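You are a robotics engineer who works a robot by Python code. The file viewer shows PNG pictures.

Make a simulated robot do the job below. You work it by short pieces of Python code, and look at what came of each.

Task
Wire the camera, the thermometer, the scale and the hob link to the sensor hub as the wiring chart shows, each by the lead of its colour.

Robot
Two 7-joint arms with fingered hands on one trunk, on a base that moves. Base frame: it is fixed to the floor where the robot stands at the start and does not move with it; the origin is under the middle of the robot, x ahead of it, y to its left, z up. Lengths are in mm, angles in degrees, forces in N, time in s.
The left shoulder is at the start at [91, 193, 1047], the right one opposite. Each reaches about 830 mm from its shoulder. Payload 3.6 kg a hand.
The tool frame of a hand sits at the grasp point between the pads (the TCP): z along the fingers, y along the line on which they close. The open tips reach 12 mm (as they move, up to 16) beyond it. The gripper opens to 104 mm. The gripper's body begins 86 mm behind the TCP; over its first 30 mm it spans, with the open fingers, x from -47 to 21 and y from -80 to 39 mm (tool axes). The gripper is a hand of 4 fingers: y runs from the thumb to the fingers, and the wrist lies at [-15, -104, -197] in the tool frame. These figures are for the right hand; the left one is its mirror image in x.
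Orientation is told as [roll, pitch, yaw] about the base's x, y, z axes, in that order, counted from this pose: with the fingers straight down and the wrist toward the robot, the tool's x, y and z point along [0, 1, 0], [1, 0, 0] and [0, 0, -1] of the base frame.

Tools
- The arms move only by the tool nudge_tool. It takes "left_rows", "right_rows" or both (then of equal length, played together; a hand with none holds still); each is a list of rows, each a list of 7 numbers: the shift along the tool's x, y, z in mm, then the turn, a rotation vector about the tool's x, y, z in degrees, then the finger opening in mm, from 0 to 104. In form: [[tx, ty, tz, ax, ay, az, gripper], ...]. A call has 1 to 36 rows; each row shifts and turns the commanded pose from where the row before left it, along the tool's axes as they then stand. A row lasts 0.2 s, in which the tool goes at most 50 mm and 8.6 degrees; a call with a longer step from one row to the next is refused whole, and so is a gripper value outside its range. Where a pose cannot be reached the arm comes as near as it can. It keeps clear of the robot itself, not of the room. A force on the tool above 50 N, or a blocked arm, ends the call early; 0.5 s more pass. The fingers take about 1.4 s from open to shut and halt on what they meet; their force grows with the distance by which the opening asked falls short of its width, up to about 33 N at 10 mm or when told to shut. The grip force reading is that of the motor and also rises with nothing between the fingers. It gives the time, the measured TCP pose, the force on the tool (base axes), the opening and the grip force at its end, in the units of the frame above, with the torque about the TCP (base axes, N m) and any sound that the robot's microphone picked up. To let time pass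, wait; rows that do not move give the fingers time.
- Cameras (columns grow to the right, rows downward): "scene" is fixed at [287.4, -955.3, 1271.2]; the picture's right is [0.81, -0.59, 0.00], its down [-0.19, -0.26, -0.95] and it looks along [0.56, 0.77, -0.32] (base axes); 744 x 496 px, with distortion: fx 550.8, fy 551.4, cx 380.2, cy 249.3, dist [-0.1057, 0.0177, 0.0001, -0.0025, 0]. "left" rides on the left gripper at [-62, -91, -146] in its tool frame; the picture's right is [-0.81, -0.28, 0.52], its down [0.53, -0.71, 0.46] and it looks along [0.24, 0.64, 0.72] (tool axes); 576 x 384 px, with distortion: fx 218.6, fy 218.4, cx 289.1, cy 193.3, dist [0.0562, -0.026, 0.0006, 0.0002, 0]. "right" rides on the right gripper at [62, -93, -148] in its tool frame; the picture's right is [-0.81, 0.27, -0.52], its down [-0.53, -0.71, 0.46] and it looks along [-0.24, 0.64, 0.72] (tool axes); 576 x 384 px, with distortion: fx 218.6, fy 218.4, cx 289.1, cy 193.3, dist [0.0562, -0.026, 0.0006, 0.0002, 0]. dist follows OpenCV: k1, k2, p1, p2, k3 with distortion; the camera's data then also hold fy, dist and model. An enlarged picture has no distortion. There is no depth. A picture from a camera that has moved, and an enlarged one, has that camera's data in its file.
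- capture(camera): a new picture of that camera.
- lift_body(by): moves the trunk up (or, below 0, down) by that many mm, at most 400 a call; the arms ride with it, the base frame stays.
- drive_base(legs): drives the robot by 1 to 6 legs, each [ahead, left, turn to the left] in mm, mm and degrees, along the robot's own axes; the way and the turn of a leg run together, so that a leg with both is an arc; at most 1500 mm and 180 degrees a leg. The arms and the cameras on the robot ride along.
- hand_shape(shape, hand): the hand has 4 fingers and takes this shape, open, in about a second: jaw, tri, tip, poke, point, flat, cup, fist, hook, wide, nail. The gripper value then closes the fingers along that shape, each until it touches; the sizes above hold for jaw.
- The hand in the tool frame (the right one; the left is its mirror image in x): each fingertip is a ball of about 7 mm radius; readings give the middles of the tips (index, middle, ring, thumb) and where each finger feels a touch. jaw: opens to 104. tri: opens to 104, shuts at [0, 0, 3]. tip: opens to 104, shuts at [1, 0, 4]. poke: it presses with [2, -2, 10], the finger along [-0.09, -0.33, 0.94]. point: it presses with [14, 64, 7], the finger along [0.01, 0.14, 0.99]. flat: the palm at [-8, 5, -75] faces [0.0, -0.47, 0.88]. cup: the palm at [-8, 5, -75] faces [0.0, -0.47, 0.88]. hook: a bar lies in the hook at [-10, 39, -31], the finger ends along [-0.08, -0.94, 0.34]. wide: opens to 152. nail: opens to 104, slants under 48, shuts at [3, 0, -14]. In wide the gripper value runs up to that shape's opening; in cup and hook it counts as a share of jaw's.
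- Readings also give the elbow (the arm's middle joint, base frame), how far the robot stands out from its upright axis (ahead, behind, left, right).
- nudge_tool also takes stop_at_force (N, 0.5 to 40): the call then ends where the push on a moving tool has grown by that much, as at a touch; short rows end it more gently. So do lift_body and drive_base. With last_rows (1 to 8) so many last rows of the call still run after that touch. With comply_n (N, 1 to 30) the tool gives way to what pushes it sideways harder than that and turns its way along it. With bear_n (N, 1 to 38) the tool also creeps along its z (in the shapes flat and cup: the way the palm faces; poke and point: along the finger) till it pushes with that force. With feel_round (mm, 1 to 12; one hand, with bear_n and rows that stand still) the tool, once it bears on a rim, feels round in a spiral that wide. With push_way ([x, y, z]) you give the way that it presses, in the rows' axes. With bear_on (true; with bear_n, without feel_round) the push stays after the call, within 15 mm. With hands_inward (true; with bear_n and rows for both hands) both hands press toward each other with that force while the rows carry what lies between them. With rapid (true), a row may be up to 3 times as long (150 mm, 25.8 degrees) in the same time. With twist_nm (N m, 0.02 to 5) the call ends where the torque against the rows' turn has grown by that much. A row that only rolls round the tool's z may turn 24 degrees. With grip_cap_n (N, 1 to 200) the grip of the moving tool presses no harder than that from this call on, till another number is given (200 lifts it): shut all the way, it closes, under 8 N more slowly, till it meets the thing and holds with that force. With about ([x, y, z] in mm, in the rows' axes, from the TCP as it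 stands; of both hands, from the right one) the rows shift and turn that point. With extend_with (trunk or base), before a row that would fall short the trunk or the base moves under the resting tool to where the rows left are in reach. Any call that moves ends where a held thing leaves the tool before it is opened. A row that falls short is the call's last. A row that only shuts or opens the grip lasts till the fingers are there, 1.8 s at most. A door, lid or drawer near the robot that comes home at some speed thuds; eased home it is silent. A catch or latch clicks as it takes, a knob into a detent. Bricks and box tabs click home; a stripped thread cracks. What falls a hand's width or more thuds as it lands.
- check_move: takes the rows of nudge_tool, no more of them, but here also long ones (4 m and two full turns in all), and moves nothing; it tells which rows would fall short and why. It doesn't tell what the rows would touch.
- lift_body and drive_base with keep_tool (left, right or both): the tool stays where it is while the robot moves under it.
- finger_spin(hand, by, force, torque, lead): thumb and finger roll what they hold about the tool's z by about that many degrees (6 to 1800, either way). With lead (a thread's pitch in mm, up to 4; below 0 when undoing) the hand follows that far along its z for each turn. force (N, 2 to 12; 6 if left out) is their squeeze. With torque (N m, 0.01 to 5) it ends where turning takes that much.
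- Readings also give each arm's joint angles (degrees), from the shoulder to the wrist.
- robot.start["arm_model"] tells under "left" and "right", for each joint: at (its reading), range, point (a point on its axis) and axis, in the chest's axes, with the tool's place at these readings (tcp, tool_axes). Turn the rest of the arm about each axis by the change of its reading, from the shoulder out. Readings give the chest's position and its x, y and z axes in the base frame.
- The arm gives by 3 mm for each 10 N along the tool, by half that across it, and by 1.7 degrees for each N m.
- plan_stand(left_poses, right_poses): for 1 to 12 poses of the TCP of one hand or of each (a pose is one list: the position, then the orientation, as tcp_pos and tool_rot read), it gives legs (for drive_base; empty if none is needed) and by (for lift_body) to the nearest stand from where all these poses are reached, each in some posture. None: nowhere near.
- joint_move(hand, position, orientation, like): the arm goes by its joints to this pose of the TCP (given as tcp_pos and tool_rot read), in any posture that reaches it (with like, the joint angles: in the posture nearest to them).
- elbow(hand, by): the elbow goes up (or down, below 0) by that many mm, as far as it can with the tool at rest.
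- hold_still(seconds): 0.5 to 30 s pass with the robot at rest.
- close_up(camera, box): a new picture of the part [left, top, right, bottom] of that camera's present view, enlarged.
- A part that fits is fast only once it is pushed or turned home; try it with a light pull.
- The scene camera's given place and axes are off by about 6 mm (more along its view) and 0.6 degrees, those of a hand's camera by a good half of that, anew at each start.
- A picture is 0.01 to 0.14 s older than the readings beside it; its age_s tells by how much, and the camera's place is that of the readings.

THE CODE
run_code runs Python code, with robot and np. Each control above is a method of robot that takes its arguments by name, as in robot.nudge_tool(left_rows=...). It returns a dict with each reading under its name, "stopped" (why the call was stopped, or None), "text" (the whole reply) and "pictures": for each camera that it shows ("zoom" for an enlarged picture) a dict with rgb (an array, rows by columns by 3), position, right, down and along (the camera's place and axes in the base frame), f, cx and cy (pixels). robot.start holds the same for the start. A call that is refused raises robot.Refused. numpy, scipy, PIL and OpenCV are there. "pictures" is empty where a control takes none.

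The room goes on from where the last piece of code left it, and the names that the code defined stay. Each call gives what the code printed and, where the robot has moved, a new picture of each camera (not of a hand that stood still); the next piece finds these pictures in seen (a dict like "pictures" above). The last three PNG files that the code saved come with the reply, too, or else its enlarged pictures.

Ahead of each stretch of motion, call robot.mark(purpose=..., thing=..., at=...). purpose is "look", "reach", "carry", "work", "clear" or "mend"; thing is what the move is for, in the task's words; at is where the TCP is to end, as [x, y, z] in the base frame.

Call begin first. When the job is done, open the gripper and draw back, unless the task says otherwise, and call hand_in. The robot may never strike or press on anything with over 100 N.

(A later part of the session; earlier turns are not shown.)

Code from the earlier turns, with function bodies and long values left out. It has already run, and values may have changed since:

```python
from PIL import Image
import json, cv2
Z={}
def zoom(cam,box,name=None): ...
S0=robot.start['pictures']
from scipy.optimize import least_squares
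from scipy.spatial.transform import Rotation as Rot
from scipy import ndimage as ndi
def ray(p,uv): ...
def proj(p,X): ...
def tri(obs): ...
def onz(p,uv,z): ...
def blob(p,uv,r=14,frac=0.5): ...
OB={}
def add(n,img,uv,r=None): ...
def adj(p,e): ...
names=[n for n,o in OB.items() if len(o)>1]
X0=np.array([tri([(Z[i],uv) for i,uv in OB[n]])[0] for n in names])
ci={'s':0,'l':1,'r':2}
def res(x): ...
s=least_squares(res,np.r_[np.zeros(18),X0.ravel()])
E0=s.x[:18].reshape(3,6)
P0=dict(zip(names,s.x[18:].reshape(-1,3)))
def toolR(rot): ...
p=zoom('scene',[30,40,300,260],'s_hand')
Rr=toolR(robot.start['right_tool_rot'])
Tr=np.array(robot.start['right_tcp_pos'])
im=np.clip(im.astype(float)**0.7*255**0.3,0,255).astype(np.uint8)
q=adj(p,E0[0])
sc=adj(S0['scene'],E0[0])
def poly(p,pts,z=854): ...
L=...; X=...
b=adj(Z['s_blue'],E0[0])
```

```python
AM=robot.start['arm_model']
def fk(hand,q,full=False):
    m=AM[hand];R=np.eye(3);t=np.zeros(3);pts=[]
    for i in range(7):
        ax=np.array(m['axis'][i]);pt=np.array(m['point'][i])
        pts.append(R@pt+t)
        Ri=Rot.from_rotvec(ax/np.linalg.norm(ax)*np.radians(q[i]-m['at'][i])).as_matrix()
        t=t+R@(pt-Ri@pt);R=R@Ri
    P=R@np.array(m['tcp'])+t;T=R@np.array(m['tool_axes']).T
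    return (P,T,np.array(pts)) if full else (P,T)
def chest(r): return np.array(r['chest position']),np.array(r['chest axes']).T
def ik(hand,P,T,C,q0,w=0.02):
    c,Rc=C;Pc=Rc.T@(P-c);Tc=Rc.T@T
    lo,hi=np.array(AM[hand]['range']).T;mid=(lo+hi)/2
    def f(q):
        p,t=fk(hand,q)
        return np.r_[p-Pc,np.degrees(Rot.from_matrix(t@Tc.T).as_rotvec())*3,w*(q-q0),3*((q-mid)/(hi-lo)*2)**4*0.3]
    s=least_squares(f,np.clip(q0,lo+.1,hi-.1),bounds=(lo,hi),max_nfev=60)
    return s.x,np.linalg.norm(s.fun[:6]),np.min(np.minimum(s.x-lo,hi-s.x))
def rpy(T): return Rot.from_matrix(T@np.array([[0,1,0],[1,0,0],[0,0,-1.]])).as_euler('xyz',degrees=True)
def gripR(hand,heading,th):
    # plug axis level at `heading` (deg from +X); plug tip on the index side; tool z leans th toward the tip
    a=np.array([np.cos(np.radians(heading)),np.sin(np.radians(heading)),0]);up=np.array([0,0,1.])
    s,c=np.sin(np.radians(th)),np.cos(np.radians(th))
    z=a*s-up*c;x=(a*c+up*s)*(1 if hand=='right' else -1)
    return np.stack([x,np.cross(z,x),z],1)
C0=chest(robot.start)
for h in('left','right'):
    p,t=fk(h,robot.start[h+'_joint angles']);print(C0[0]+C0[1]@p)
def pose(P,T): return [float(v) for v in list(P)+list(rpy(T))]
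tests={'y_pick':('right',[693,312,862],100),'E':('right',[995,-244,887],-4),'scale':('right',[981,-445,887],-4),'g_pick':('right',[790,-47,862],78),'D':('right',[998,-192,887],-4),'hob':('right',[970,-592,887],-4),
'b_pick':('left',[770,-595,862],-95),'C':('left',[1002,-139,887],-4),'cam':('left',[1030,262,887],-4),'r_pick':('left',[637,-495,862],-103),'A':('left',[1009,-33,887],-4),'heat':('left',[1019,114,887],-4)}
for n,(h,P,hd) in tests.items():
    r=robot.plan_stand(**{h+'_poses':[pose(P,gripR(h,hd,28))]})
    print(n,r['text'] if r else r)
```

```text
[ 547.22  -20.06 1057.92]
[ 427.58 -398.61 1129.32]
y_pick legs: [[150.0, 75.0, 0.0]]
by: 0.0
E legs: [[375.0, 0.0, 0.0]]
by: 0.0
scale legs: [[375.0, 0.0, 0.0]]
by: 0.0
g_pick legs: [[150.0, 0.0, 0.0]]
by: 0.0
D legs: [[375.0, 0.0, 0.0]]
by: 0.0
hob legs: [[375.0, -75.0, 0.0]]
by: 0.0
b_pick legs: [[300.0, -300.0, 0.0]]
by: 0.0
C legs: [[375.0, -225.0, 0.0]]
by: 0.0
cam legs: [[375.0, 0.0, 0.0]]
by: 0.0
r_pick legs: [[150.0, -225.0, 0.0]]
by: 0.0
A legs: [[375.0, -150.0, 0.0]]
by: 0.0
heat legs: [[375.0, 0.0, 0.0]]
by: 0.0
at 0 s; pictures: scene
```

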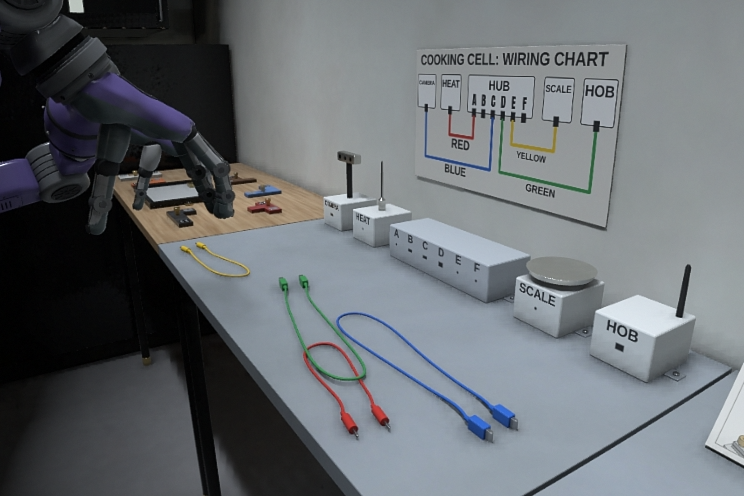

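```python
def chest_at(X,Y,hd=0,C=C0,base=(1.7,0.4,0)):
    Rz=Rot.from_euler('z',hd-base[2],degrees=True).as_matrix()
    return np.array([X,Y,0])+Rz@(C[0]-np.array([base[0],base[1],0])),Rz@C[1]
seeds=[np.array(robot.start['right_joint angles']),np.array([90,30,0,60,60,-70,0.]),np.array([100,20,-30,50,0,-80,-30.]),np.array([90,40,40,60,100,-80,-60.])]
def best(h,P,T,C):
    out=[]
    for s in seeds:
        q,e,m=ik(h,np.array(P,float),T,C,s)
        out.append((e>2,-m,q,e))
    out.sort(key=lambda a:a[:2]);return out[0]
import time;t0=time.time()
for n,bases in [('y_pick',[(200,200),(250,200),(300,200),(330,300),(330,150)]),('E',[(330,200),(330,100),(330,0),(375,200),(375,100),(375,0)]),('scale',[(330,0),(330,-100),(375,100),(375,0)]),('g_pick',[(250,0),(330,0),(375,0),(375,100)]),('hob',[(330,-100),(375,0),(375,-100)]),('b_pick',[(330,-300),(375,-300),(375,-400)]),('r_pick',[(250,-300),(330,-300),(375,-300),(375,-400)]),('C',[(375,-400),(375,-300),(375,-200)]),('cam',[(375,-200),(375,-100),(375,0)])]:
    h,P,hd=tests[n]
    for b in bases:
        C=chest_at(*b);bad,m,q,e=best(h,P,gripR(h,hd,28),C)
        pts=fk(h,q,True)[2]
        print(n,b,'err %.1f margin %.0f'%(e,-m),np.round(q),'elbow',np.round(C[0]+C[1]@pts[3]),'wrist(chest)',np.round(pts[5]))
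print(time.time()-t0)
```

```text
y_pick (200, 200) err 0.0 margin 18 [ 76.   2. -39. 116.  25. -97.  57.] elbow [508.  14. 823.] wrist(chest) [291.  -9. 171.]
y_pick (250, 200) err 0.0 margin 12 [  72.    3.  -43.  126.   23. -103.   62.] elbow [544.  12. 810.] wrist(chest) [250.  -9. 142.]
y_pick (300, 200) err 0.0 margin 7 [  70.    2.  -48.  135.   19. -108.   67.] elbow [581.  15. 800.] wrist(chest) [209.  -9. 113.]
y_pick (330, 300) err 48.2 margin 0 [ -9. 147.  26. 144. 164.  25.  -1.] elbow [ 627.  -53. 1219.] wrist(chest) [ 239. -164.  100.]
y_pick (330, 150) err 0.0 margin 4 [  70.   -6.  -56.  131.   11. -111.   71.] elbow [606.  11. 801.] wrist(chest) [185.  41.  95.]
E (330, 200) err 0.0 margin 20 [ 88.  10.  14.  80. -35. -95.  71.] elbow [678. -53. 882.] wrist(chest) [ 405. -331.  283.]
E (330, 100) err 0.0 margin 14 [  86.    0.    7.   86.  -42. -101.   76.] elbow [677. -98. 869.] wrist(chest) [ 405. -231.  283.]
E (330, 0) err 0.0 margin 7 [  85.   -7.   -3.   85.  -47. -108.   84.] elbow [ 674. -152.  870.] wrist(chest) [ 405. -131.  283.]
E (375, 200) err 0.0 margin 20 [-19. 127.  39.  93.  64. -75. 146.] elbow [ 641. -232. 1147.] wrist(chest) [ 368. -332.  257.]
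E (375, 100) err 0.0 margin 11 [  80.   -4.   10.   99.  -47. -104.   68.] elbow [703. -80. 845.] wrist(chest) [ 368. -231.  257.]
E (375, 0) err 0.0 margin 5 [  79.  -10.   -1.   98.  -52. -110.   77.] elbow [ 697. -137.  845.] wrist(chest) [ 368. -131.  257.]
scale (330, 0) err 0.0 margin 20 [ 86.   8.  16.  84. -36. -95.  68.] elbow [ 674. -247.  873.] wrist(chest) [ 393. -332.  275.]
scale (330, -100) err 0.0 margin 13 [  84.   -1.    8.   90.  -44. -102.   73.] elbow [ 671. -293.  861.] wrist(chest) [ 393. -232.  275.]
scale (375, 100) err 0.0 margin 24 [ 85.  15.  28.  85. -31. -91.  56.] elbow [ 707. -190.  874.] wrist(chest) [ 357. -432.  249.]
scale (375, 0) err 0.0 margin 22 [-17. 125.  38.  97.  62. -76. 147.] elbow [ 630. -440. 1147.] wrist(chest) [ 357. -333.  249.]
g_pick (250, 0) err 0.0 margin 13 [  69.   14.  -23.  124.   22. -102.   59.] elbow [ 531. -259.  808.] wrist(chest) [ 297. -128.  175.]
g_pick (330, 0) err 0.1 margin 3 [-34. 133.  63. 141.  42. -64. 131.] elbow [ 641. -404. 1117.] wrist(chest) [ 231. -128.  129.]
g_pick (375, 0) err 20.8 margin 0 [-30. 135.  62. 144.  49. -64. 132.] elbow [ 686. -397. 1134.] wrist(chest) [ 212. -122.  129.]
g_pick (375, 100) err 23.9 margin 0 [ -9. 108.  38. 144.  56. -47. 104.] elbow [ 562. -384. 1113.] wrist(chest) [ 219. -241.  129.]
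hob (330, -100) err 0.0 margin 22 [ 86.  12.  20.  83. -33. -93.  64.] elbow [ 671. -370.  877.] wrist(chest) [ 384. -379.  268.]
hob (375, 0) err 0.0 margin 27 [ 86.  21.  31.  80. -27. -88.  54.] elbow [ 701. -319.  885.] wrist(chest) [ 348. -479.  242.]
hob (375, -100) err 0.0 margin 28 [-14. 119.  35.  95.  60. -73. 141.] elbow [ 606. -558. 1138.] wrist(chest) [ 348. -380.  242.]
b_pick (330, -300) err 0.0 margin 3 [ 84. -20. -61.  94.  10. -94.  79.] elbow [ 641. -241.  870.] wrist(chest) [ 239. -179.  134.]
b_pick (375, -300) err 0.0 margin 2 [  81.  -21.  -65.  101.    7. -100.   82.] elbow [ 674. -246.  859.] wrist(chest) [ 202. -179.  108.]
b_pick (375, -400) err 0.0 margin 7 [  73.  -10.  -57.  121.    7. -108.   73.] elbow [ 659. -286.  815.] wrist(chest) [202. -79. 108.]
r_pick (250, -300) err 0.0 margin 11 [  73.   -8.  -56.  122.   15. -104.   69.] elbow [ 539. -174.  815.] wrist(chest) [210. -67. 113.]
r_pick (330, -300) err 0.0 margin 1 [  69.  -11.  -66.  133.    7. -114.   76.] elbow [ 597. -192.  803.] wrist(chest) [144. -67.  66.]
r_pick (375, -300) err 0.1 margin 0 [  88.   -8.  -80.  137.   20. -115.  104.] elbow [ 709. -182.  865.] wrist(chest) [108. -67.  40.]
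r_pick (375, -400) err 66.7 margin 0 [-60. 147.  90. 144.  56. -62. 108.] elbow [ 740.  -63. 1020.] wrist(chest) [195.  59. 100.]
C (375, -400) err 0.0 margin 9 [  78.   -8.    2.  101.  -46. -106.   69.] elbow [ 695. -252.  840.] wrist(chest) [362. 165. 252.]
C (375, -300) err 0.0 margin 3 [  79.  -14.  -10.   96.  -50. -112.   80.] elbow [ 692. -189.  848.] wrist(chest) [362.  65. 252.]
C (375, -200) err 0.0 margin 0 [  82.  -22.  -18.   85.  -52. -115.   92.] elbow [ 690. -134.  870.] wrist(chest) [362. -35. 252.]
cam (375, -200) err 0.0 margin 24 [ 86.  11.  20.  84. -30. -91.  59.] elbow [717.  59. 874.] wrist(chest) [385. 366. 269.]
cam (375, -100) err 0.0 margin 17 [ 83.   1.  12.  92. -37. -98.  64.] elbow [714. 103. 858.] wrist(chest) [385. 266. 269.]
cam (375, 0) err 0.0 margin 11 [  82.   -6.    2.   94.  -43. -104.   73.] elbow [708. 158. 854.] wrist(chest) [385. 166. 269.]
9.974783182144165
at 0 s; pictures: none, as the robot has not moved
```

```python
LAST=robot.start
def show(r,h=None,full=False):
    global LAST
    LAST=r
    print('t',r['time'],'stopped',r['stopped'],'base',r['robot x, y, heading'])
    for k in ([h] if h else ['left','right']):
        print(k,'tcp',r[k+'_tcp_pos'],'rot',r[k+'_tool_rot'],'F',r[k+'_wrist_force'],'T',r[k+'_wrist_torque'],'w',r[k+'_width'],'gf',r[k+'_grip_force'])
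        print('  q',r[k+'_joint angles'],'elbow',r[k+'_elbow'],'tips',r[k+'_fingertips'])
    if full: print(r['text'])
    else:
        for l in r['text'].split('\n'):
            if not any(l.startswith(s) for s in('time','left_tcp','left_tool','left_wrist','left_width','left_grip','left_shape','left_fingertips','left_joint','left_elbow','right_tcp','right_tool','right_wrist','right_width','right_grip','right_shape','right_fingertips','right_joint','right_elbow','trunk travel','robot x','stands out','chest')): print('  |',l)
    return r
robot.mark(purpose='reach',thing='yellow lead',at=[693,312,862])
r=show(robot.lift_body(by=190),full=True)
r=show(robot.hand_shape(shape='tip',hand='right'),'right')
```

```text
t 2.9 stopped None base [1.7, 0.4, 0.0]
left tcp [547.4, -20.2, 1246.9] rot [0.0, 0.2, -0.1] F [0.4, 0.6, 0.3] T [0.01, 0.0, -0.03] w 103.8 gf 0.1
  q [111.2, 5.5, -48.5, 84.0, 44.7, -114.9, 53.8] elbow [364.5, 200.0, 1255.1] tips [[-5.7, 57.8, 3.2], [10.3, 59.4, 3.9], [27.9, 59.6, 0.0], [0.0, -59.6, 1.7]]
right tcp [428.8, -398.4, 1317.2] rot [-0.3, 0.1, 0.0] F [-0.1, 0.4, 0.2] T [0.0, 0.04, 0.0] w 103.5 gf 0.0
  q [23.9, 115.9, 26.5, 95.5, 110.3, -78.1, 16.5] elbow [70.0, -468.9, 1387.7] tips [[5.7, 57.8, 3.7], [-11.3, 59.5, 3.8], [-28.6, 59.0, 0.0], [0.4, -59.5, 2.1]]
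time: 2.9
left_tcp_pos: [547.4, -20.2, 1246.9]
left_tool_rot: [0.0, 0.2, -0.1]
left_wrist_force: [0.4, 0.6, 0.3]
left_wrist_torque: [0.01, 0.0, -0.03]
left_width: 103.8
left_grip_force: 0.1
left_shape: jaw
left_fingertips: [[-5.7, 57.8, 3.2], [10.3, 59.4, 3.9], [27.9, 59.6, 0.0], [0.0, -59.6, 1.7]]
left_joint angles: [111.2, 5.5, -48.5, 84.0, 44.7, -114.9, 53.8]
left_elbow: [364.5, 200.0, 1255.1]
right_tcp_pos: [428.8, -398.4, 1317.2]
right_tool_rot: [-0.3, 0.1, 0.0]
right_wrist_force: [-0.1, 0.4, 0.2]
right_wrist_torque: [0.0, 0.04, 0.0]
right_width: 103.5
right_grip_force: 0.0
right_shape: jaw
right_fingertips: [[5.7, 57.8, 3.7], [-11.3, 59.5, 3.8], [-28.6, 59.0, 0.0], [0.4, -59.5, 2.1]]
right_joint angles: [23.9, 115.9, 26.5, 95.5, 110.3, -78.1, 16.5]
right_elbow: [70.0, -468.9, 1387.7]
trunk travel left (down, up): [-465.0, 71.0]
robot x, y, heading: [1.7, 0.4, 0.0]
stands out: [624.0, 260.0, 272.0, 539.0]
chest position: [33.2, -0.2, 1245.6]
chest axes: [[0.9323, 0.0001, -0.3618], [0.0, 1.0, 0.0001], [0.3618, -0.0001, 0.9323]]
t 3.8 stopped None base [1.7, 0.4, 0.0]
right tcp [428.9, -397.9, 1317.4] rot [0.1, -0.1, 0.0] F [-0.4, 0.2, 0.4] T [0.04, -0.01, 0.03] w 97.7 gf 0.1
  q [23.9, 115.8, 26.5, 95.4, 110.5, -78.1, 16.6] elbow [73.5, -464.4, 1386.7] tips [[-0.2, 57.8, 2.5], [-9.3, -3.2, -46.1], [-25.3, -6.8, -50.8], [0.4, -59.5, 2.1]]
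at 4 s; pictures: scene, right, left
```

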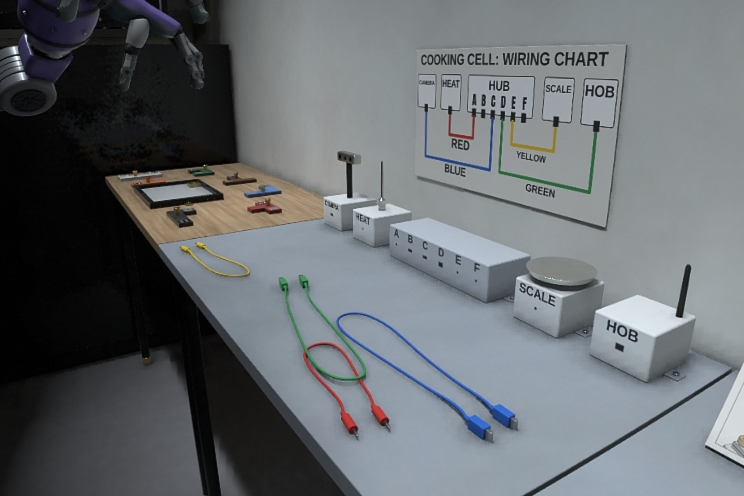

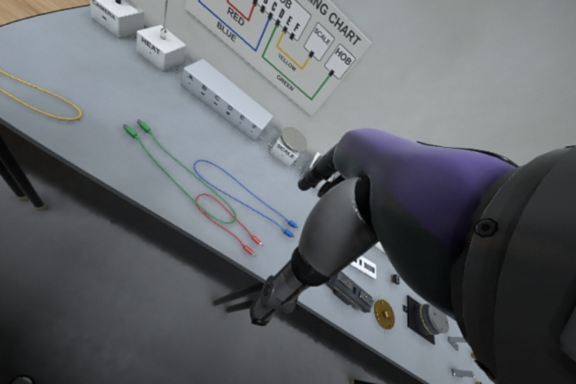

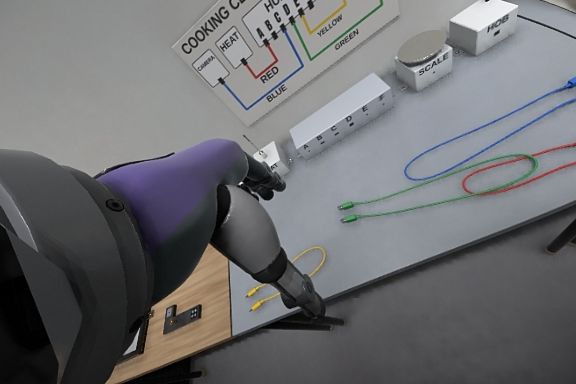

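```python
CAL={'scene':np.zeros(6),'left':np.zeros(6),'right':np.zeros(6)}
def cadj(p,e):
    # e: shift and turn in the camera's own axes
    B=np.stack([p['right'],p['down'],p['along']],1)
    U,_,Vt=np.linalg.svd(B);B=U@Vt
    B2=B@Rot.from_rotvec(np.radians(e[3:6])).as_matrix()
    q={k:v for k,v in p.items()};q['position']=p['position']+B@e[:3]
    q['right'],q['down'],q['along']=B2.T
    return q
def light(p): return {k:v for k,v in p.items() if k!='rgb'}
CN={'s':'scene','l':'left','r':'right'}
PORTS=['A','B','C','D','E','F','heat','scale','cam','hob']
OBS=[]  # (point, camera, picture data, uv, sigma px, view id)
for n,o in OB.items():
    for i,uv in o:
        if n in PORTS: OBS.append((n,CN[i[0]],light(Z[i]),uv,0.5,CN[i[0]]+'0'))
        else: OBS.append((n,CN[i[0]],light(Z[i]),uv,2.5,CN[i[0]]+'0'))
PT=dict(P0)
def onplane(p,uv,P,n):
    o,d=ray(p,uv);return o+d*((P-o)@n)/(d@n)
nface=np.array([np.cos(np.radians(-3.86)),np.sin(np.radians(-3.86)),0])
PT['cam']=onplane(adj(Z['s_camheat'],E0[0]),OB['cam'][0][1],P0['A'],nface)
PT['hob']=onplane(adj(Z['s_hob'],E0[0]),OB['hob'][0][1],P0['A'],nface)
print(PT['cam'],PT['hob'])
VE={}
def bundle(verbose=True):
    global VE
    cnt={}
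    for o in OBS: cnt[o[0]]=cnt.get(o[0],0)+1
    names=[n for n in cnt if cnt[n]>1];views=sorted({o[5] for o in OBS if o[1]!='scene'})
    ob=[o for o in OBS if o[0] in names]
    cams=['scene','left','right']
    B=np.array([np.stack([o[2]['right'],o[2]['down'],o[2]['along']],1) for o in ob]);U,_,Vt=np.linalg.svd(B);B=U@Vt
    pos=np.array([o[2]['position'] for o in ob]);f=np.array([o[2]['f'] for o in ob]);cc=np.array([[o[2]['cx'],o[2]['cy']] for o in ob])
    uv=np.array([o[3] for o in ob]);sg=np.array([o[4] for o in ob])
    ic=np.array([cams.index(o[1]) for o in ob]);ip=np.array([names.index(o[0]) for o in ob]);iv=np.array([views.index(o[5]) if o[1]!='scene' else len(views) for o in ob])
    nv=len(views)
    def rs(x):
        E=x[:18].reshape(3,6);V=np.r_[x[18:18+6*nv].reshape(nv,6),np.zeros((1,6))];X=x[18+6*nv:].reshape(-1,3)
        e=E[ic]+V[iv]
        c=np.einsum('nji,nj->ni',B,X[ip]-pos)-e[:,:3]
        c=Rot.from_rotvec(np.radians(e[:,3:])).inv().apply(c)
        d=(cc+f[:,None]*c[:,:2]/c[:,2:]-uv)/sg[:,None]
        return np.r_[d.ravel(),E[0]/[4,4,7,.45,.45,.45],E[1]/[2.5,2.5,3.5,.3,.3,.3],E[2]/[2.5,2.5,3.5,.3,.3,.3],(V[:nv]/[.25,.25,.25,.05,.05,.05]).ravel()]
    x0=np.r_[np.concatenate([CAL[c] for c in cams]),np.concatenate([VE.get(v,np.zeros(6)) for v in views]),np.concatenate([PT[n] for n in names])]
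    s=least_squares(rs,x0,loss='soft_l1',f_scale=2)
    for i,c in enumerate(cams): CAL[c]=s.x[6*i:6*i+6]
    for i,v in enumerate(views): VE[v]=s.x[18+6*i:24+6*i]
    for i,n in enumerate(names): PT[n]=s.x[18+6*nv+3*i:21+6*nv+3*i]
    sd=np.sqrt(np.diag(np.linalg.inv(s.jac.T@s.jac)))
    if verbose:
        print('cost',round(s.cost,1),'n',len(ob))
        for i,c in enumerate(cams): print(c,CAL[c],'sd',sd[6*i:6*i+6])
        for i,n in enumerate(names):
            if n in PORTS: print(n,PT[n],'sd',sd[18+6*nv+3*i:21+6*nv+3*i])
        d=s.fun[:2*len(ob)].reshape(-1,2)
        print('worst',[(ob[i][0],ob[i][5],np.round(d[i],1)) for i in np.argsort(-np.abs(d).max(1))[:3]])
        print('view errors',{v:np.round(VE[v],2) for v in views[-3:]})
bundle(False)
SZ={'scene':(744,496),'left':(576,384),'right':(576,384)}
def zoom_at(cam,X,mag=6,full=None):
    full=full or robot.capture(camera=cam)['pictures'][cam]
    uv=proj(cadj(full,CAL[cam]),X);W,H=SZ[cam];w,h=W/mag/2,H/mag/2
    u=np.clip(uv[0],w,W-w);v=np.clip(uv[1],h,H-h)
    return robot.close_up(camera=cam,box=[int(u-w),int(v-h),int(u+w),int(v+h)])['pictures']['zoom']
PSZ={n:(4.6,4.6) for n in PORTS};PSZ.update(B=(13.5,5.5),C=(13.5,5.5),cam=(13.5,5.5),D=(13.5,9.5),hob=(13.5,9.5))
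def port_blob(p,cam,n,tol=6):
    q=cadj(p,CAL[cam]);X=PT[n];uv=proj(q,X);t=np.array([-nface[1],nface[0],0]);w,h=PSZ[n]
    cs=proj(q,[X+t*a*w/2+np.array([0,0,b*h/2]) for a,b in((1,1),(1,-1),(-1,-1),(-1,1))])
    area=cv2.contourArea(cs.astype(np.float32))*(0.785 if w==h else 1)
    sc=p['f']/((X-q['position'])@q['along']);R=int(sc*(tol+w/2+2))
    g=p['rgb'].astype(float).mean(2);H,W=g.shape
    if not(0<uv[0]<W and 0<uv[1]<H): return None
    x0,y0=max(int(uv[0])-R,0),max(int(uv[1])-R,0);win=g[y0:int(uv[1])+R,x0:int(uv[0])+R]
    hi=np.percentile(win,70);lo=np.percentile(ndi.uniform_filter(win,3),0.3)
    if hi-lo<15: return None
    lab,k=ndi.label(win<(lo+hi)/2);bst=None
    for l in range(1,k+1):
        m=lab==l;a=m.sum()
        if not 0.55*area<a<1.7*area or m[0].any() or m[-1].any() or m[:,0].any() or m[:,-1].any(): continue
        wt=np.clip(((hi-win)/(hi-lo)-0.35)/0.3,0,1)*ndi.binary_dilation(m,iterations=2)
        cy,cx=ndi.center_of_mass(wt);c=np.array([cx+x0,cy+y0]);d=np.linalg.norm(c-uv)/sc
        if d<tol and(bst is None or d<bst[0]): bst=(d,c,a/area)
    return bst
def survey(cam,ports=PORTS,tol=6,save=True):
    full=robot.capture(camera=cam)['pictures'][cam];q=cadj(full,CAL[cam]);vid=cam+'%.1f'%LAST['time'];tiles=[]
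    for n in ports:
        X=PT[n];d=q['position']-X;d/=np.linalg.norm(d)
        if -d@nface<0.12 or -d@q['along']<0.5: continue
        uv=proj(q,X);W,H=SZ[cam]
        if not(12<uv[0]<W-12 and 12<uv[1]<H-12): continue
        if any(o[0]==n and o[5]==vid for o in OBS): continue
        p=zoom_at(cam,X,6,full);b=port_blob(p,cam,n,tol)
        if b:
            OBS.append((n,cam,light(p),b[1],0.5,vid))
            im=cv2.copyMakeBorder(p['rgb'],70,70,70,70,0);u,v=np.round(b[1]).astype(int)
            t=im[v:v+140,u:u+140].copy();cv2.drawMarker(t,(70,70),(255,0,0),0,6);cv2.putText(t,'%s %.1f %.2f'%(n,b[0],b[2]),(2,12),0,0.4,(255,255,0));tiles.append(t)
    if tiles and save: Image.fromarray(np.concatenate(tiles,1)).save('survey_%s.png'%cam)
    return len(tiles)
print(survey('left',tol=8),survey('right',tol=8));bundle()
```

```text
[1044.81  274.38  887.16] [ 985.25 -608.4   888.18]
8 9
cost 9.7 n 72
scene [3.12 1.71 9.75 0.12 0.45 0.08] sd [2.97 3.06 3.86 0.17 0.19 0.23]
left [-1.26 -0.74 -7.47  0.07  0.34 -0.18] sd [2.15 2.07 2.97 0.2  0.18 0.16]
right [-1.24  1.26  2.06 -0.28 -0.23  0.  ] sd [2.1  2.01 2.67 0.19 0.17 0.16]
A [1014.56  -37.05  891.23] sd [3.54 3.11 3.37]
B [1010.92  -89.32  891.4 ] sd [3.48 3.07 3.32]
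C [1007.32 -141.56  891.55] sd [3.43 3.04 3.28]
D [1003.72 -193.72  891.69] sd [3.4  3.03 3.25]
E [1000.17 -245.91  891.72] sd [3.37 3.02 3.23]
F [ 996.63 -298.12  891.88] sd [3.36 3.03 3.22]
heat [1024.9   108.84  890.61] sd [3.82 3.29 3.54]
scale [ 987.   -443.69  891.96] sd [3.42 3.09 3.24]
cam [1035.94  269.41  890.26] sd [4.21 3.67 3.84]
hob [ 976.46 -604.32  892.13] sd [3.62 3.26 3.35]
worst [('B', 'right3.8', array([0.8, 0.2])), ('scale', 'right3.8', array([-0.7, -0.5])), ('g1boot', 'left0', array([ 0.6, -0.1]))]
view errors {'left3.8': array([-0.04,  0.04, -0.08, -0.  ,  0.  , -0.  ]), 'right0': array([-0.01, -0.  , -0.04,  0.  , -0.01,  0.02]), 'right3.8': array([-0.  ,  0.01,  0.05, -0.01, -0.  , -0.02])}
at 9 s; pictures: survey_left.png, survey_right.png
```

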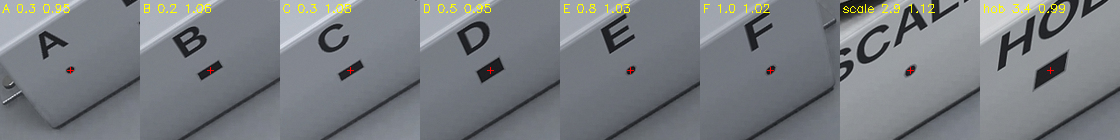

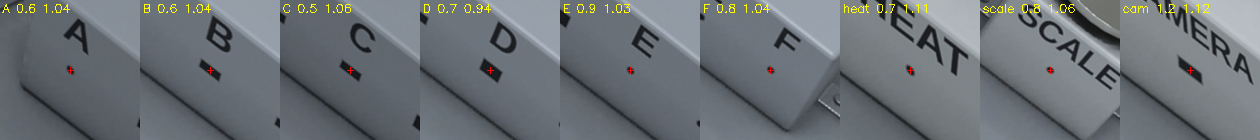

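```python
from scipy.spatial.transform import Slerp
C1=chest(LAST);B1=LAST['robot x, y, heading']
def sim(h,q,base,poses,n=6):
    C=chest_at(*base,C=C1,base=B1);p,t=fk(h,q);P,T=C[0]+C[1]@p,C[1]@t
    for nm,P2,T2 in poses:
        sl=Slerp([0,1],Rot.from_matrix([T,T2]));me=0;mm=999;ez=9999
        for s in np.linspace(0,1,n+1)[1:]:
            q,e,m=ik(h,P+(np.array(P2)-P)*s,sl(s).as_matrix(),C,q,w=0.05);me=max(me,e);mm=min(mm,m)
            el=C[0]+C[1]@fk(h,q,True)[2][3];ez=min(ez,el[2])
        print(base,nm,'maxerr %.1f minmargin %.0f'%(me,mm),np.round(q),'elbow',np.round(el),'min z %.0f'%ez)
        P,T=np.array(P2,float),T2
    return q
qr=np.array(LAST['right_joint angles'])
for b in [(320,170),(300,220),(340,120),(340,200)]:
    q=sim('right',qr,b,[('pick',[688,308,862],gripR('right',100,28)),('E',[986,-245,892],gripR('right',-4,28)),('pick2',[680,230,862],gripR('right',110,28))])
print(robot.plan_stand(right_poses=[pose([688,308,862],gripR('right',100,28)),pose([986,-245,892],gripR('right',-4,28))])['text'])
print(robot.plan_stand(right_poses=[pose([688,308,862],gripR('right',100,28)),pose([986,-245,892],gripR('right',-4,28)),pose([973,-443,892],gripR('right',-4,28))])['text'])
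```

```text
(320, 170) pick maxerr 110.5 minmargin 0 [-66. 147.  51. 125.   8. -32. 138.] elbow [ 644. -174. 1233.] min z 1233
(320, 170) E maxerr 55.7 minmargin 0 [-66. 147.  41.  60.  64. -54. 154.] elbow [ 643. -177. 1230.] min z 1230
(320, 170) pick2 maxerr 44.9 minmargin 0 [-66. 147.  45. 124.   1. -31. 136.] elbow [ 643. -176. 1231.] min z 1230
(300, 220) pick maxerr 72.4 minmargin 0 [-66. 147.  48. 123.   7. -33. 139.] elbow [ 624. -125. 1233.] min z 1233
(300, 220) E maxerr 23.1 minmargin 0 [-66. 147.  34.  52.  72. -44. 148.] elbow [ 621. -129. 1228.] min z 1228
(300, 220) pick2 maxerr 9.0 minmargin 0 [-66. 147.  42. 121.  -4. -32. 140.] elbow [ 623. -127. 1230.] min z 1230
(340, 120) pick maxerr 150.5 minmargin 0 [-66. 147.  53. 127.   9. -30. 138.] elbow [ 665. -224. 1234.] min z 1234
(340, 120) E maxerr 90.7 minmargin 0 [-66. 147.  46.  69.  59. -63. 161.] elbow [ 664. -225. 1232.] min z 1232
(340, 120) pick2 maxerr 83.2 minmargin 0 [-66. 147.  48. 126.   4. -30. 135.] elbow [ 664. -225. 1232.] min z 1231
(340, 200) pick maxerr 88.3 minmargin 0 [-66. 147.  48. 127.   5. -35. 140.] elbow [ 664. -145. 1232.] min z 1232
(340, 200) E maxerr 36.5 minmargin 0 [-66. 144.  40.  61.  63. -54. 154.] elbow [ 655. -160. 1229.] min z 1229
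(340, 200) pick2 maxerr 24.8 minmargin 0 [-66. 147.  41. 127.  -4. -36. 140.] elbow [ 663. -147. 1230.] min z 1228
legs: [[375.0, 75.0, 0.0]]
by: -100.0
legs: [[375.0, 75.0, 0.0]]
by: -100.0
at 11 s; pictures: scene
```

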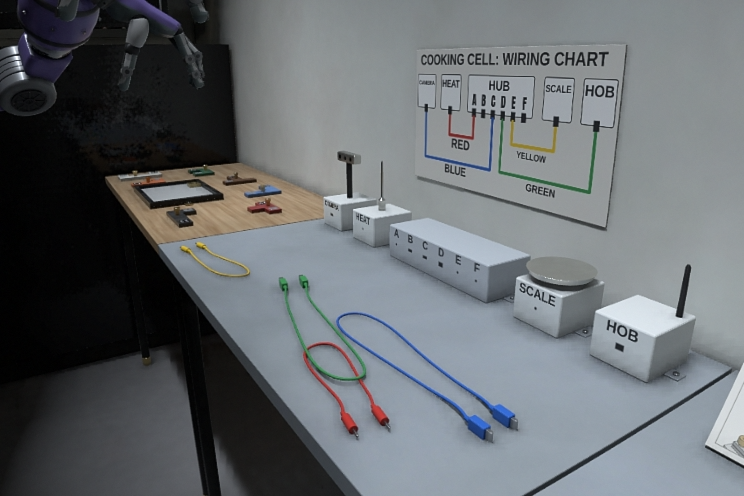

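```python
qn=np.array([55,15,-30,90,20,-75,50.])
for b in [(320,170),(300,220),(340,120),(360,150),(360,220)]:
    q=sim('right',qn,b,[('pick',[688,308,862],gripR('right',100,28)),('E',[986,-245,892],gripR('right',-4,28)),('pick2',[680,230,862],gripR('right',110,28))],n=5)
q=sim('right',q,(370,0),[('scale',[973,-443,892],gripR('right',-4,28))],n=3)
```

```text
(320, 170) pick maxerr 0.0 minmargin 30 [ 33.   8. -52. 114.   3. -71.  57.] elbow [450. -42. 936.] min z 936
(320, 170) E maxerr 0.1 minmargin 25 [ 65.  17.  -9.  55. -21. -75. 103.] elbow [ 599. -110. 1044.] min z 936
(320, 170) pick2 maxerr 0.0 minmargin 21 [ 35.  25. -48. 121.  24. -64.  48.] elbow [ 457. -135.  959.] min z 959
(300, 220) pick maxerr 0.0 minmargin 27 [ 32.  14. -46. 117.  11. -69.  52.] elbow [430. -28. 941.] min z 941
(300, 220) E maxerr 0.2 minmargin 24 [ 75.  20. -11.  36. -18. -64. 103.] elbow [ 606.  -74. 1088.] min z 944
(300, 220) pick2 maxerr 0.1 minmargin 23 [ 35.  33. -44. 121.  33. -60.  44.] elbow [ 437. -126.  979.] min z 979
(340, 120) pick maxerr 0.0 minmargin 24 [ 33.   1. -58. 109.  -3. -72.  61.] elbow [471. -54. 936.] min z 936
(340, 120) E maxerr 0.1 minmargin 26 [ 60.  13.  -9.  67. -24. -83. 104.] elbow [ 601. -141. 1017.] min z 932
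(340, 120) pick2 maxerr 0.0 minmargin 20 [ 35.  18. -54. 120.  15. -67.  52.] elbow [ 478. -145.  946.] min z 946
(360, 150) pick maxerr 0.0 minmargin 27 [ 29.   6. -57. 117.  -3. -73.  60.] elbow [469. -51. 931.] min z 931
(360, 150) E maxerr 0.1 minmargin 20 [ 56.  17.  -7.  73. -21. -83. 101.] elbow [ 603. -130. 1007.] min z 931
(360, 150) pick2 maxerr 0.0 minmargin 15 [ 30.  22. -51. 126.  16. -67.  50.] elbow [ 472. -141.  948.] min z 948
(360, 220) pick maxerr 0.0 minmargin 18 [ 25.  16. -50. 126.   3. -71.  56.] elbow [447. -39. 934.] min z 934
(360, 220) E maxerr 0.1 minmargin 14 [ 57.  23.  -4.  66. -16. -77.  98.] elbow [ 603.  -94. 1024.] min z 943
(360, 220) pick2 maxerr 0.0 minmargin 13 [ 24.  34. -43. 131.  25. -62.  45.] elbow [ 447. -131.  970.] min z 970
(370, 0) scale maxerr 0.1 minmargin 14 [ 52.  24.  -6.  76. -14. -82. 100.] elbow [ 590. -318. 1007.] min z 965
at 11 s; pictures: none, as the robot has not moved
```

```python
def cur(h): return np.array(LAST[h+'_tcp_pos'],float),toolR(LAST[h+'_tool_rot'])
GRIP={'left':104,'right':104}
def plan_rows(h,wps,grip=None,v=45,w=7.5,start=None,blend=0.5,nmin=2,g0=None):
    P,T=start or cur(h);Ps=[P]+[np.array(a[0],float) for a in wps];Ts=[T]+[a[1] for a in wps]
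    seg=[max(np.linalg.norm(Ps[i+1]-Ps[i])/v,np.degrees(Rot.from_matrix(Ts[i].T@Ts[i+1]).magnitude())/w,0.3) for i in range(len(wps))]
    cum=np.r_[0,np.cumsum(seg)];tot=cum[-1];sl=Slerp(cum,Rot.from_matrix(Ts))
    n=max(int(np.ceil(tot+1.0)),nmin)
    sp=np.ones(n);sp[0]=sp[-1]=0.5
    s=np.r_[0,np.cumsum(sp)]/sp.sum()*tot
    Pa=np.array(Ps);f=lambda x:np.array([np.interp(x,cum,Pa[:,k]) for k in range(3)])
    rows=[];pp,tt=P,T;ga=GRIP[h] if g0 is None else g0
    for i in range(1,n+1):
        x=min(s[i],tot);b=min(blend,x,tot-x)
        p=(f(x-b)+f(x)+f(x+b))/3;t=sl(x).as_matrix()
        g=ga if grip is None else grip
        rows.append([float(a) for a in list(tt.T@(p-pp))+list(np.degrees(Rot.from_matrix(tt.T@t).as_rotvec()))+[g]]);pp,tt=p,t
    return rows
def go(h,wps,grip=None,v=45,w=7.5,still=0,nmin=2,**kw):
    rows=plan_rows(h,wps,grip,v,w,nmin=nmin)
    rows+=[[0]*6+[rows[-1][6]]]*still
    if grip is not None: GRIP[h]=grip
    r=robot.nudge_tool(**{h+'_rows':rows},**kw);return show(r,h)
def chk(h,wps,**k):
    print(robot.check_move(**{h+'_rows':plan_rows(h,wps,**k)})['text'])
for n in('y1tip','y1boot','y2tip','y2boot'): print(n,PT[n])
robot.mark(purpose='reach',thing='yellow lead',at=[686,308,865])
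r=show(robot.drive_base(legs=[[338,200,0]]),full=True)
```

```text
y1tip [645.05 325.18 860.26]
y1boot [653.93 276.81 859.87]
y2tip [685.07 332.2  860.05]
y2boot [694.54 284.98 858.8 ]
t 14.7 stopped None base [346.9, 197.9, -0.7]
left tcp [890.0, 174.9, 1247.5] rot [-0.1, 0.1, -0.6] F [-0.1, -0.3, -0.3] T [0.01, -0.04, -0.01] w 103.8 gf 0.1
  q [111.3, 5.5, -48.5, 83.9, 44.7, -114.9, 53.8] elbow [708.6, 396.8, 1256.4] tips [[-5.7, 57.8, 3.2], [10.3, 59.4, 3.9], [27.9, 59.6, 0.0], [0.0, -59.6, 1.7]]
right tcp [767.5, -201.8, 1320.3] rot [0.0, -0.1, -0.5] F [-1.4, 0.0, -0.3] T [-0.02, 0.0, 0.04] w 97.7 gf 0.0
  q [24.0, 115.8, 26.6, 95.4, 110.5, -78.1, 16.6] elbow [407.8, -271.7, 1386.3] tips [[-0.2, 57.8, 2.5], [-8.6, -4.4, -47.4], [-25.3, -7.1, -54.8], [0.8, -59.5, 1.8]]
time: 14.7
left_tcp_pos: [890.0, 174.9, 1247.5]
left_tool_rot: [-0.1, 0.1, -0.6]
left_wrist_force: [-0.1, -0.3, -0.3]
left_wrist_torque: [0.01, -0.04, -0.01]
left_width: 103.8
left_grip_force: 0.1
left_shape: jaw
left_fingertips: [[-5.7, 57.8, 3.2], [10.3, 59.4, 3.9], [27.9, 59.6, 0.0], [0.0, -59.6, 1.7]]
left_joint angles: [111.3, 5.5, -48.5, 83.9, 44.7, -114.9, 53.8]
left_elbow: [708.6, 396.8, 1256.4]
right_tcp_pos: [767.5, -201.8, 1320.3]
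right_tool_rot: [0.0, -0.1, -0.5]
right_wrist_force: [-1.4, 0.0, -0.3]
right_wrist_torque: [-0.02, 0.0, 0.04]
right_width: 97.7
right_grip_force: 0.0
right_shape: tip
right_fingertips: [[-0.2, 57.8, 2.5], [-8.6, -4.4, -47.4], [-25.3, -7.1, -54.8], [0.8, -59.5, 1.8]]
right_joint angles: [24.0, 115.8, 26.6, 95.4, 110.5, -78.1, 16.6]
right_elbow: [407.8, -271.7, 1386.3]
trunk travel left (down, up): [-465.0, 71.0]
robot x, y, heading: [346.9, 197.9, -0.7]
stands out: [623.0, 260.0, 272.0, 539.0]
chest position: [376.0, 199.4, 1245.2]
chest axes: [[0.9325, -0.008, -0.3612], [0.0086, 1.0, 0.0001], [0.3612, -0.0032, 0.9325]]
at 15 s; pictures: scene, right, left
```

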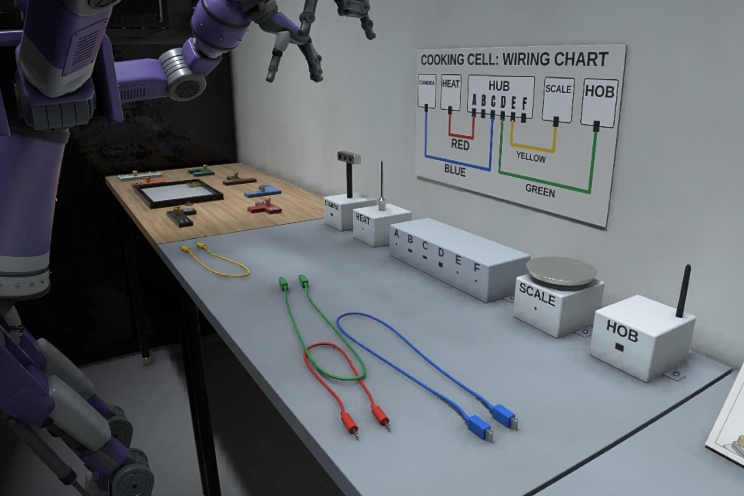

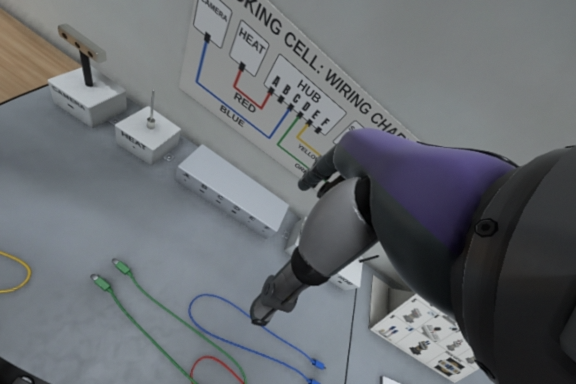

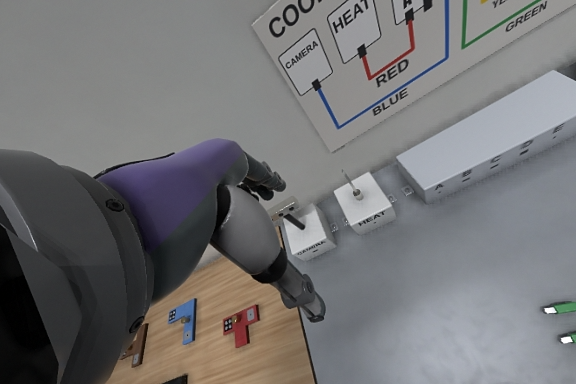

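```python
print(survey('left',tol=7),survey('right',tol=7));bundle()
def plug_guess(n,back=16):
    a=PT[n+'tip']-PT[n+'boot'];a[2]=0;a/=np.linalg.norm(a);return a,np.degrees(np.arctan2(a[1],a[0]))
a,hd=plug_guess('y2');c=(PT['y2tip']+PT['y2boot'])/2;print(c,hd)
T=gripR('right',hd,28);P=c-T[:,2]*85
q,e,m=ik('right',P,T,chest(LAST),np.array([35,15,-45,115,10,-72,52.]),w=0.1);print(P,q,e,m)
r=show(robot.joint_move(hand='right',position=[float(x) for x in P],orientation=[float(x) for x in rpy(T)],like=[float(x) for x in q]),'right')
```

```text
7 9
cost 17.1 n 88
scene [ 1.67  2.91 12.89  0.23  0.48 -0.05] sd [2.27 2.83 3.02 0.12 0.11 0.19]
left [-2.2  -1.66 -8.74  0.03  0.42 -0.13] sd [2.01 1.89 2.9  0.14 0.11 0.1 ]
right [-1.17  2.16  2.38 -0.25 -0.17  0.01] sd [1.97 2.03 2.7  0.09 0.15 0.08]
A [1012.21  -38.46  893.26] sd [2.63 2.43 2.57]
B [1008.53  -90.52  893.44] sd [2.61 2.43 2.55]
C [1004.86 -142.58  893.6 ] sd [2.6  2.43 2.54]
D [1001.28 -194.56  893.76] sd [2.59 2.43 2.54]
E [ 997.61 -246.57  893.82] sd [2.59 2.43 2.55]
F [ 993.99 -298.62  894.05] sd [2.59 2.42 2.57]
heat [1022.48  106.8   892.69] sd [2.7  2.44 2.66]
scale [ 984.04 -443.66  894.31] sd [2.61 2.41 2.65]
cam [1033.78  267.12  892.21] sd [2.81 2.49 2.83]
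hob [ 972.96 -603.62  894.76] sd [2.67 2.44 2.79]
worst [('g1boot', 'left0', array([0.9, 0.1])), ('B', 'right3.8', array([0.7, 0.1])), ('E', 'left14.7', array([ 0. , -0.6]))]
view errors {'right0': array([-0.  , -0.08, -0.11,  0.06, -0.02,  0.02]), 'right14.7': array([ 0.06,  0.11,  0.09, -0.06,  0.06, -0.02]), 'right3.8': array([-0.07, -0.01,  0.03, -0.  , -0.04, -0.  ])}
[690.21 308.78 859.64] 101.12250868496746
[697.91 269.63 934.69] [ 34.27  15.39 -44.9  132.5   14.2  -84.34  54.44] 0.08156163415330821 11.503685668576964
t 23.6 stopped None base [347.0, 198.0, -0.7]
right tcp [697.9, 270.0, 934.9] rot [27.9, 0.2, 11.1] F [-0.7, 0.9, 0.3] T [0.02, 0.01, -0.01] w 97.7 gf 0.0
  q [33.7, 14.4, -44.2, 132.4, 13.9, -85.0, 53.3] elbow [478.7, -53.4, 942.8] tips [[-0.2, 57.8, 2.5], [-8.6, -4.4, -47.4], [-25.3, -7.1, -54.8], [0.8, -59.5, 1.8]]
at 24 s; pictures: scene, right, survey_left.png, survey_right.png
```

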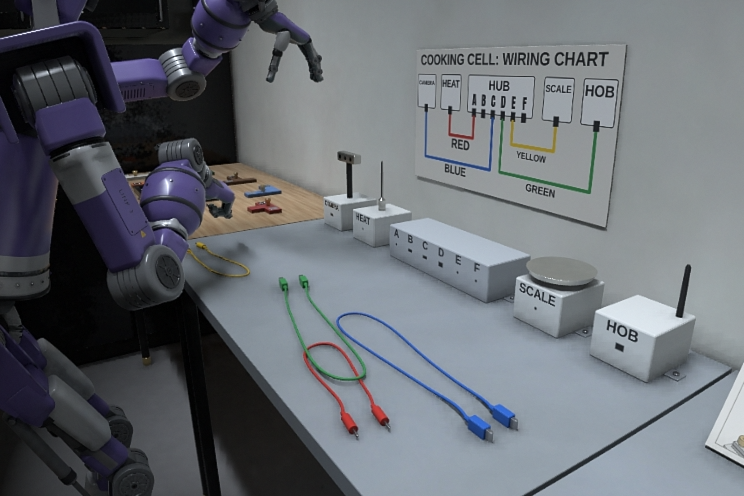

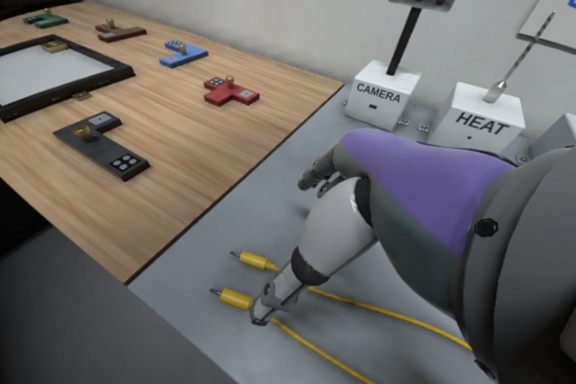

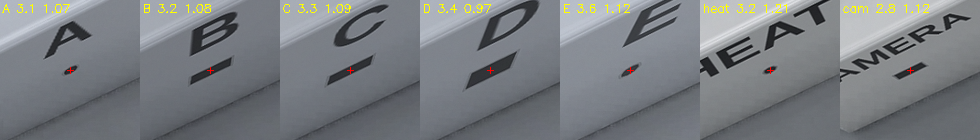

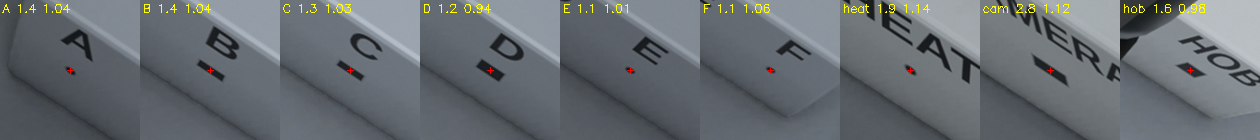

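```python
print(survey('right',tol=7))
import inspect
def bundle(verbose=True):
    global VE
    cnt={}
    for o in OBS: cnt[o[0]]=cnt.get(o[0],0)+1
    names=[n for n in cnt if cnt[n]>1];views=sorted({o[5] for o in OBS if o[1]!='scene'})
    ob=[o for o in OBS if o[0] in names]
    cams=['scene','left','right']
    B=np.array([np.stack([o[2]['right'],o[2]['down'],o[2]['along']],1) for o in ob]);U,_,Vt=np.linalg.svd(B);B=U@Vt
    pos=np.array([o[2]['position'] for o in ob]);f=np.array([o[2]['f'] for o in ob]);cc=np.array([[o[2]['cx'],o[2]['cy']] for o in ob])
    uv=np.array([o[3] for o in ob]);sg=np.array([o[4] for o in ob])
    ic=np.array([cams.index(o[1]) for o in ob]);ip=np.array([names.index(o[0]) for o in ob]);iv=np.array([views.index(o[5]) if o[1]!='scene' else len(views) for o in ob])
    nv=len(views);ipo=[names.index(n) for n in PORTS]
    def rs(x):
        E=x[:18].reshape(3,6);V=np.r_[x[18:18+6*nv].reshape(nv,6),np.zeros((1,6))];X=x[18+6*nv:].reshape(-1,3)
        e=E[ic]+V[iv]
        c=np.einsum('nji,nj->ni',B,X[ip]-pos)-e[:,:3]
        c=Rot.from_rotvec(np.radians(e[:,3:])).inv().apply(c)
        d=(cc+f[:,None]*c[:,:2]/c[:,2:]-uv)/sg[:,None]
        z=X[ipo,2]
        return np.r_[d.ravel(),E[0]/[4,4,12,.45,.45,.45],E[1]/[2.5,2.5,7,.3,.3,.3],E[2]/[2.5,2.5,7,.3,.3,.3],(V[:nv]/[.25,.25,.25,.05,.05,.05]).ravel(),(z-z.mean())/0.3]
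    x0=np.r_[np.concatenate([CAL[c] for c in cams]),np.concatenate([VE.get(v,np.zeros(6)) for v in views]),np.concatenate([PT[n] for n in names])]
    s=least_squares(rs,x0,loss='soft_l1',f_scale=2)
    for i,c in enumerate(cams): CAL[c]=s.x[6*i:6*i+6]
    for i,v in enumerate(views): VE[v]=s.x[18+6*i:24+6*i]
    for i,n in enumerate(names): PT[n]=s.x[18+6*nv+3*i:21+6*nv+3*i]
    sd=np.sqrt(np.diag(np.linalg.inv(s.jac.T@s.jac)))
    if verbose:
        print('cost',round(s.cost,1),'n',len(ob))
        for i,c in enumerate(cams): print(c,CAL[c],'sd',sd[6*i:6*i+6])
        for i,n in enumerate(names):
            if n in PORTS: print(n,PT[n],'sd',sd[18+6*nv+3*i:21+6*nv+3*i])
        d=s.fun[:2*len(ob)].reshape(-1,2)
        print('worst',[(ob[i][0],ob[i][5],np.round(d[i],1)) for i in np.argsort(-np.abs(d).max(1))[:3]])
        print('view error rms',np.sqrt(np.mean([VE[v]**2 for v in views],0)))
bundle()
for n in('y1tip','y1boot','y2tip','y2boot','hubBL'): print(n,PT[n])
p=robot.close_up(camera='right',box=[190,230,310,320])['pictures']['zoom'];Z['r_y']=p
im=p['rgb'].copy()
for n in('y1tip','y1boot','y2tip','y2boot'):
    cv2.drawMarker(im,tuple(np.round(proj(cadj(p,CAL['right']),PT[n])).astype(int)),(255,0,0),0,8)
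Image.fromarray(cv2.resize(im,None,fx=2,fy=2,interpolation=cv2.INTER_CUBIC)).save('a.png')
```

```text
2
cost 16.6 n 90
scene [ 2.21  4.15 12.53  0.33  0.39  0.09] sd [2.19 2.71 2.74 0.1  0.06 0.13]
left [ -1.01  -2.49 -10.8   -0.07   0.33  -0.03] sd [1.57 1.79 1.96 0.09 0.06 0.07]
right [ 0.73  2.95  1.8  -0.29 -0.35  0.07] sd [1.39 1.97 1.86 0.08 0.07 0.05]
A [1010.19  -38.92  894.59] sd [2.39 1.43 2.03]
B [1006.54  -90.92  894.61] sd [2.38 1.44 2.03]
C [1002.91 -142.93  894.62] sd [2.37 1.45 2.03]
D [ 999.36 -194.86  894.63] sd [2.37 1.47 2.03]
E [ 995.7  -246.82  894.55] sd [2.37 1.49 2.03]
F [ 992.11 -298.82  894.63] sd [2.37 1.52 2.04]
heat [1020.32  106.12  894.47] sd [2.42 1.44 2.03]
scale [ 982.17 -443.73  894.52] sd [2.39 1.6  2.05]
cam [1031.5   266.14  894.6 ] sd [2.52 1.55 2.05]
hob [ 971.11 -603.52  894.56] sd [2.43 1.77 2.07]
worst [('g1boot', 'left0', array([0.8, 0. ])), ('cam', 'right23.6', array([-0. ,  0.7])), ('B', 'right3.8', array([0.7, 0.1]))]
view error rms [0.08 0.07 0.07 0.05 0.04 0.02]
y1tip [643.8  324.61 863.19]
y1boot [652.58 276.01 862.8 ]
y2tip [683.55 331.15 863.25]
y2boot [692.92 283.78 861.97]
hubBL [1013.53  -12.6   859.  ]
at 26 s; pictures: survey_right.png, a.png
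```

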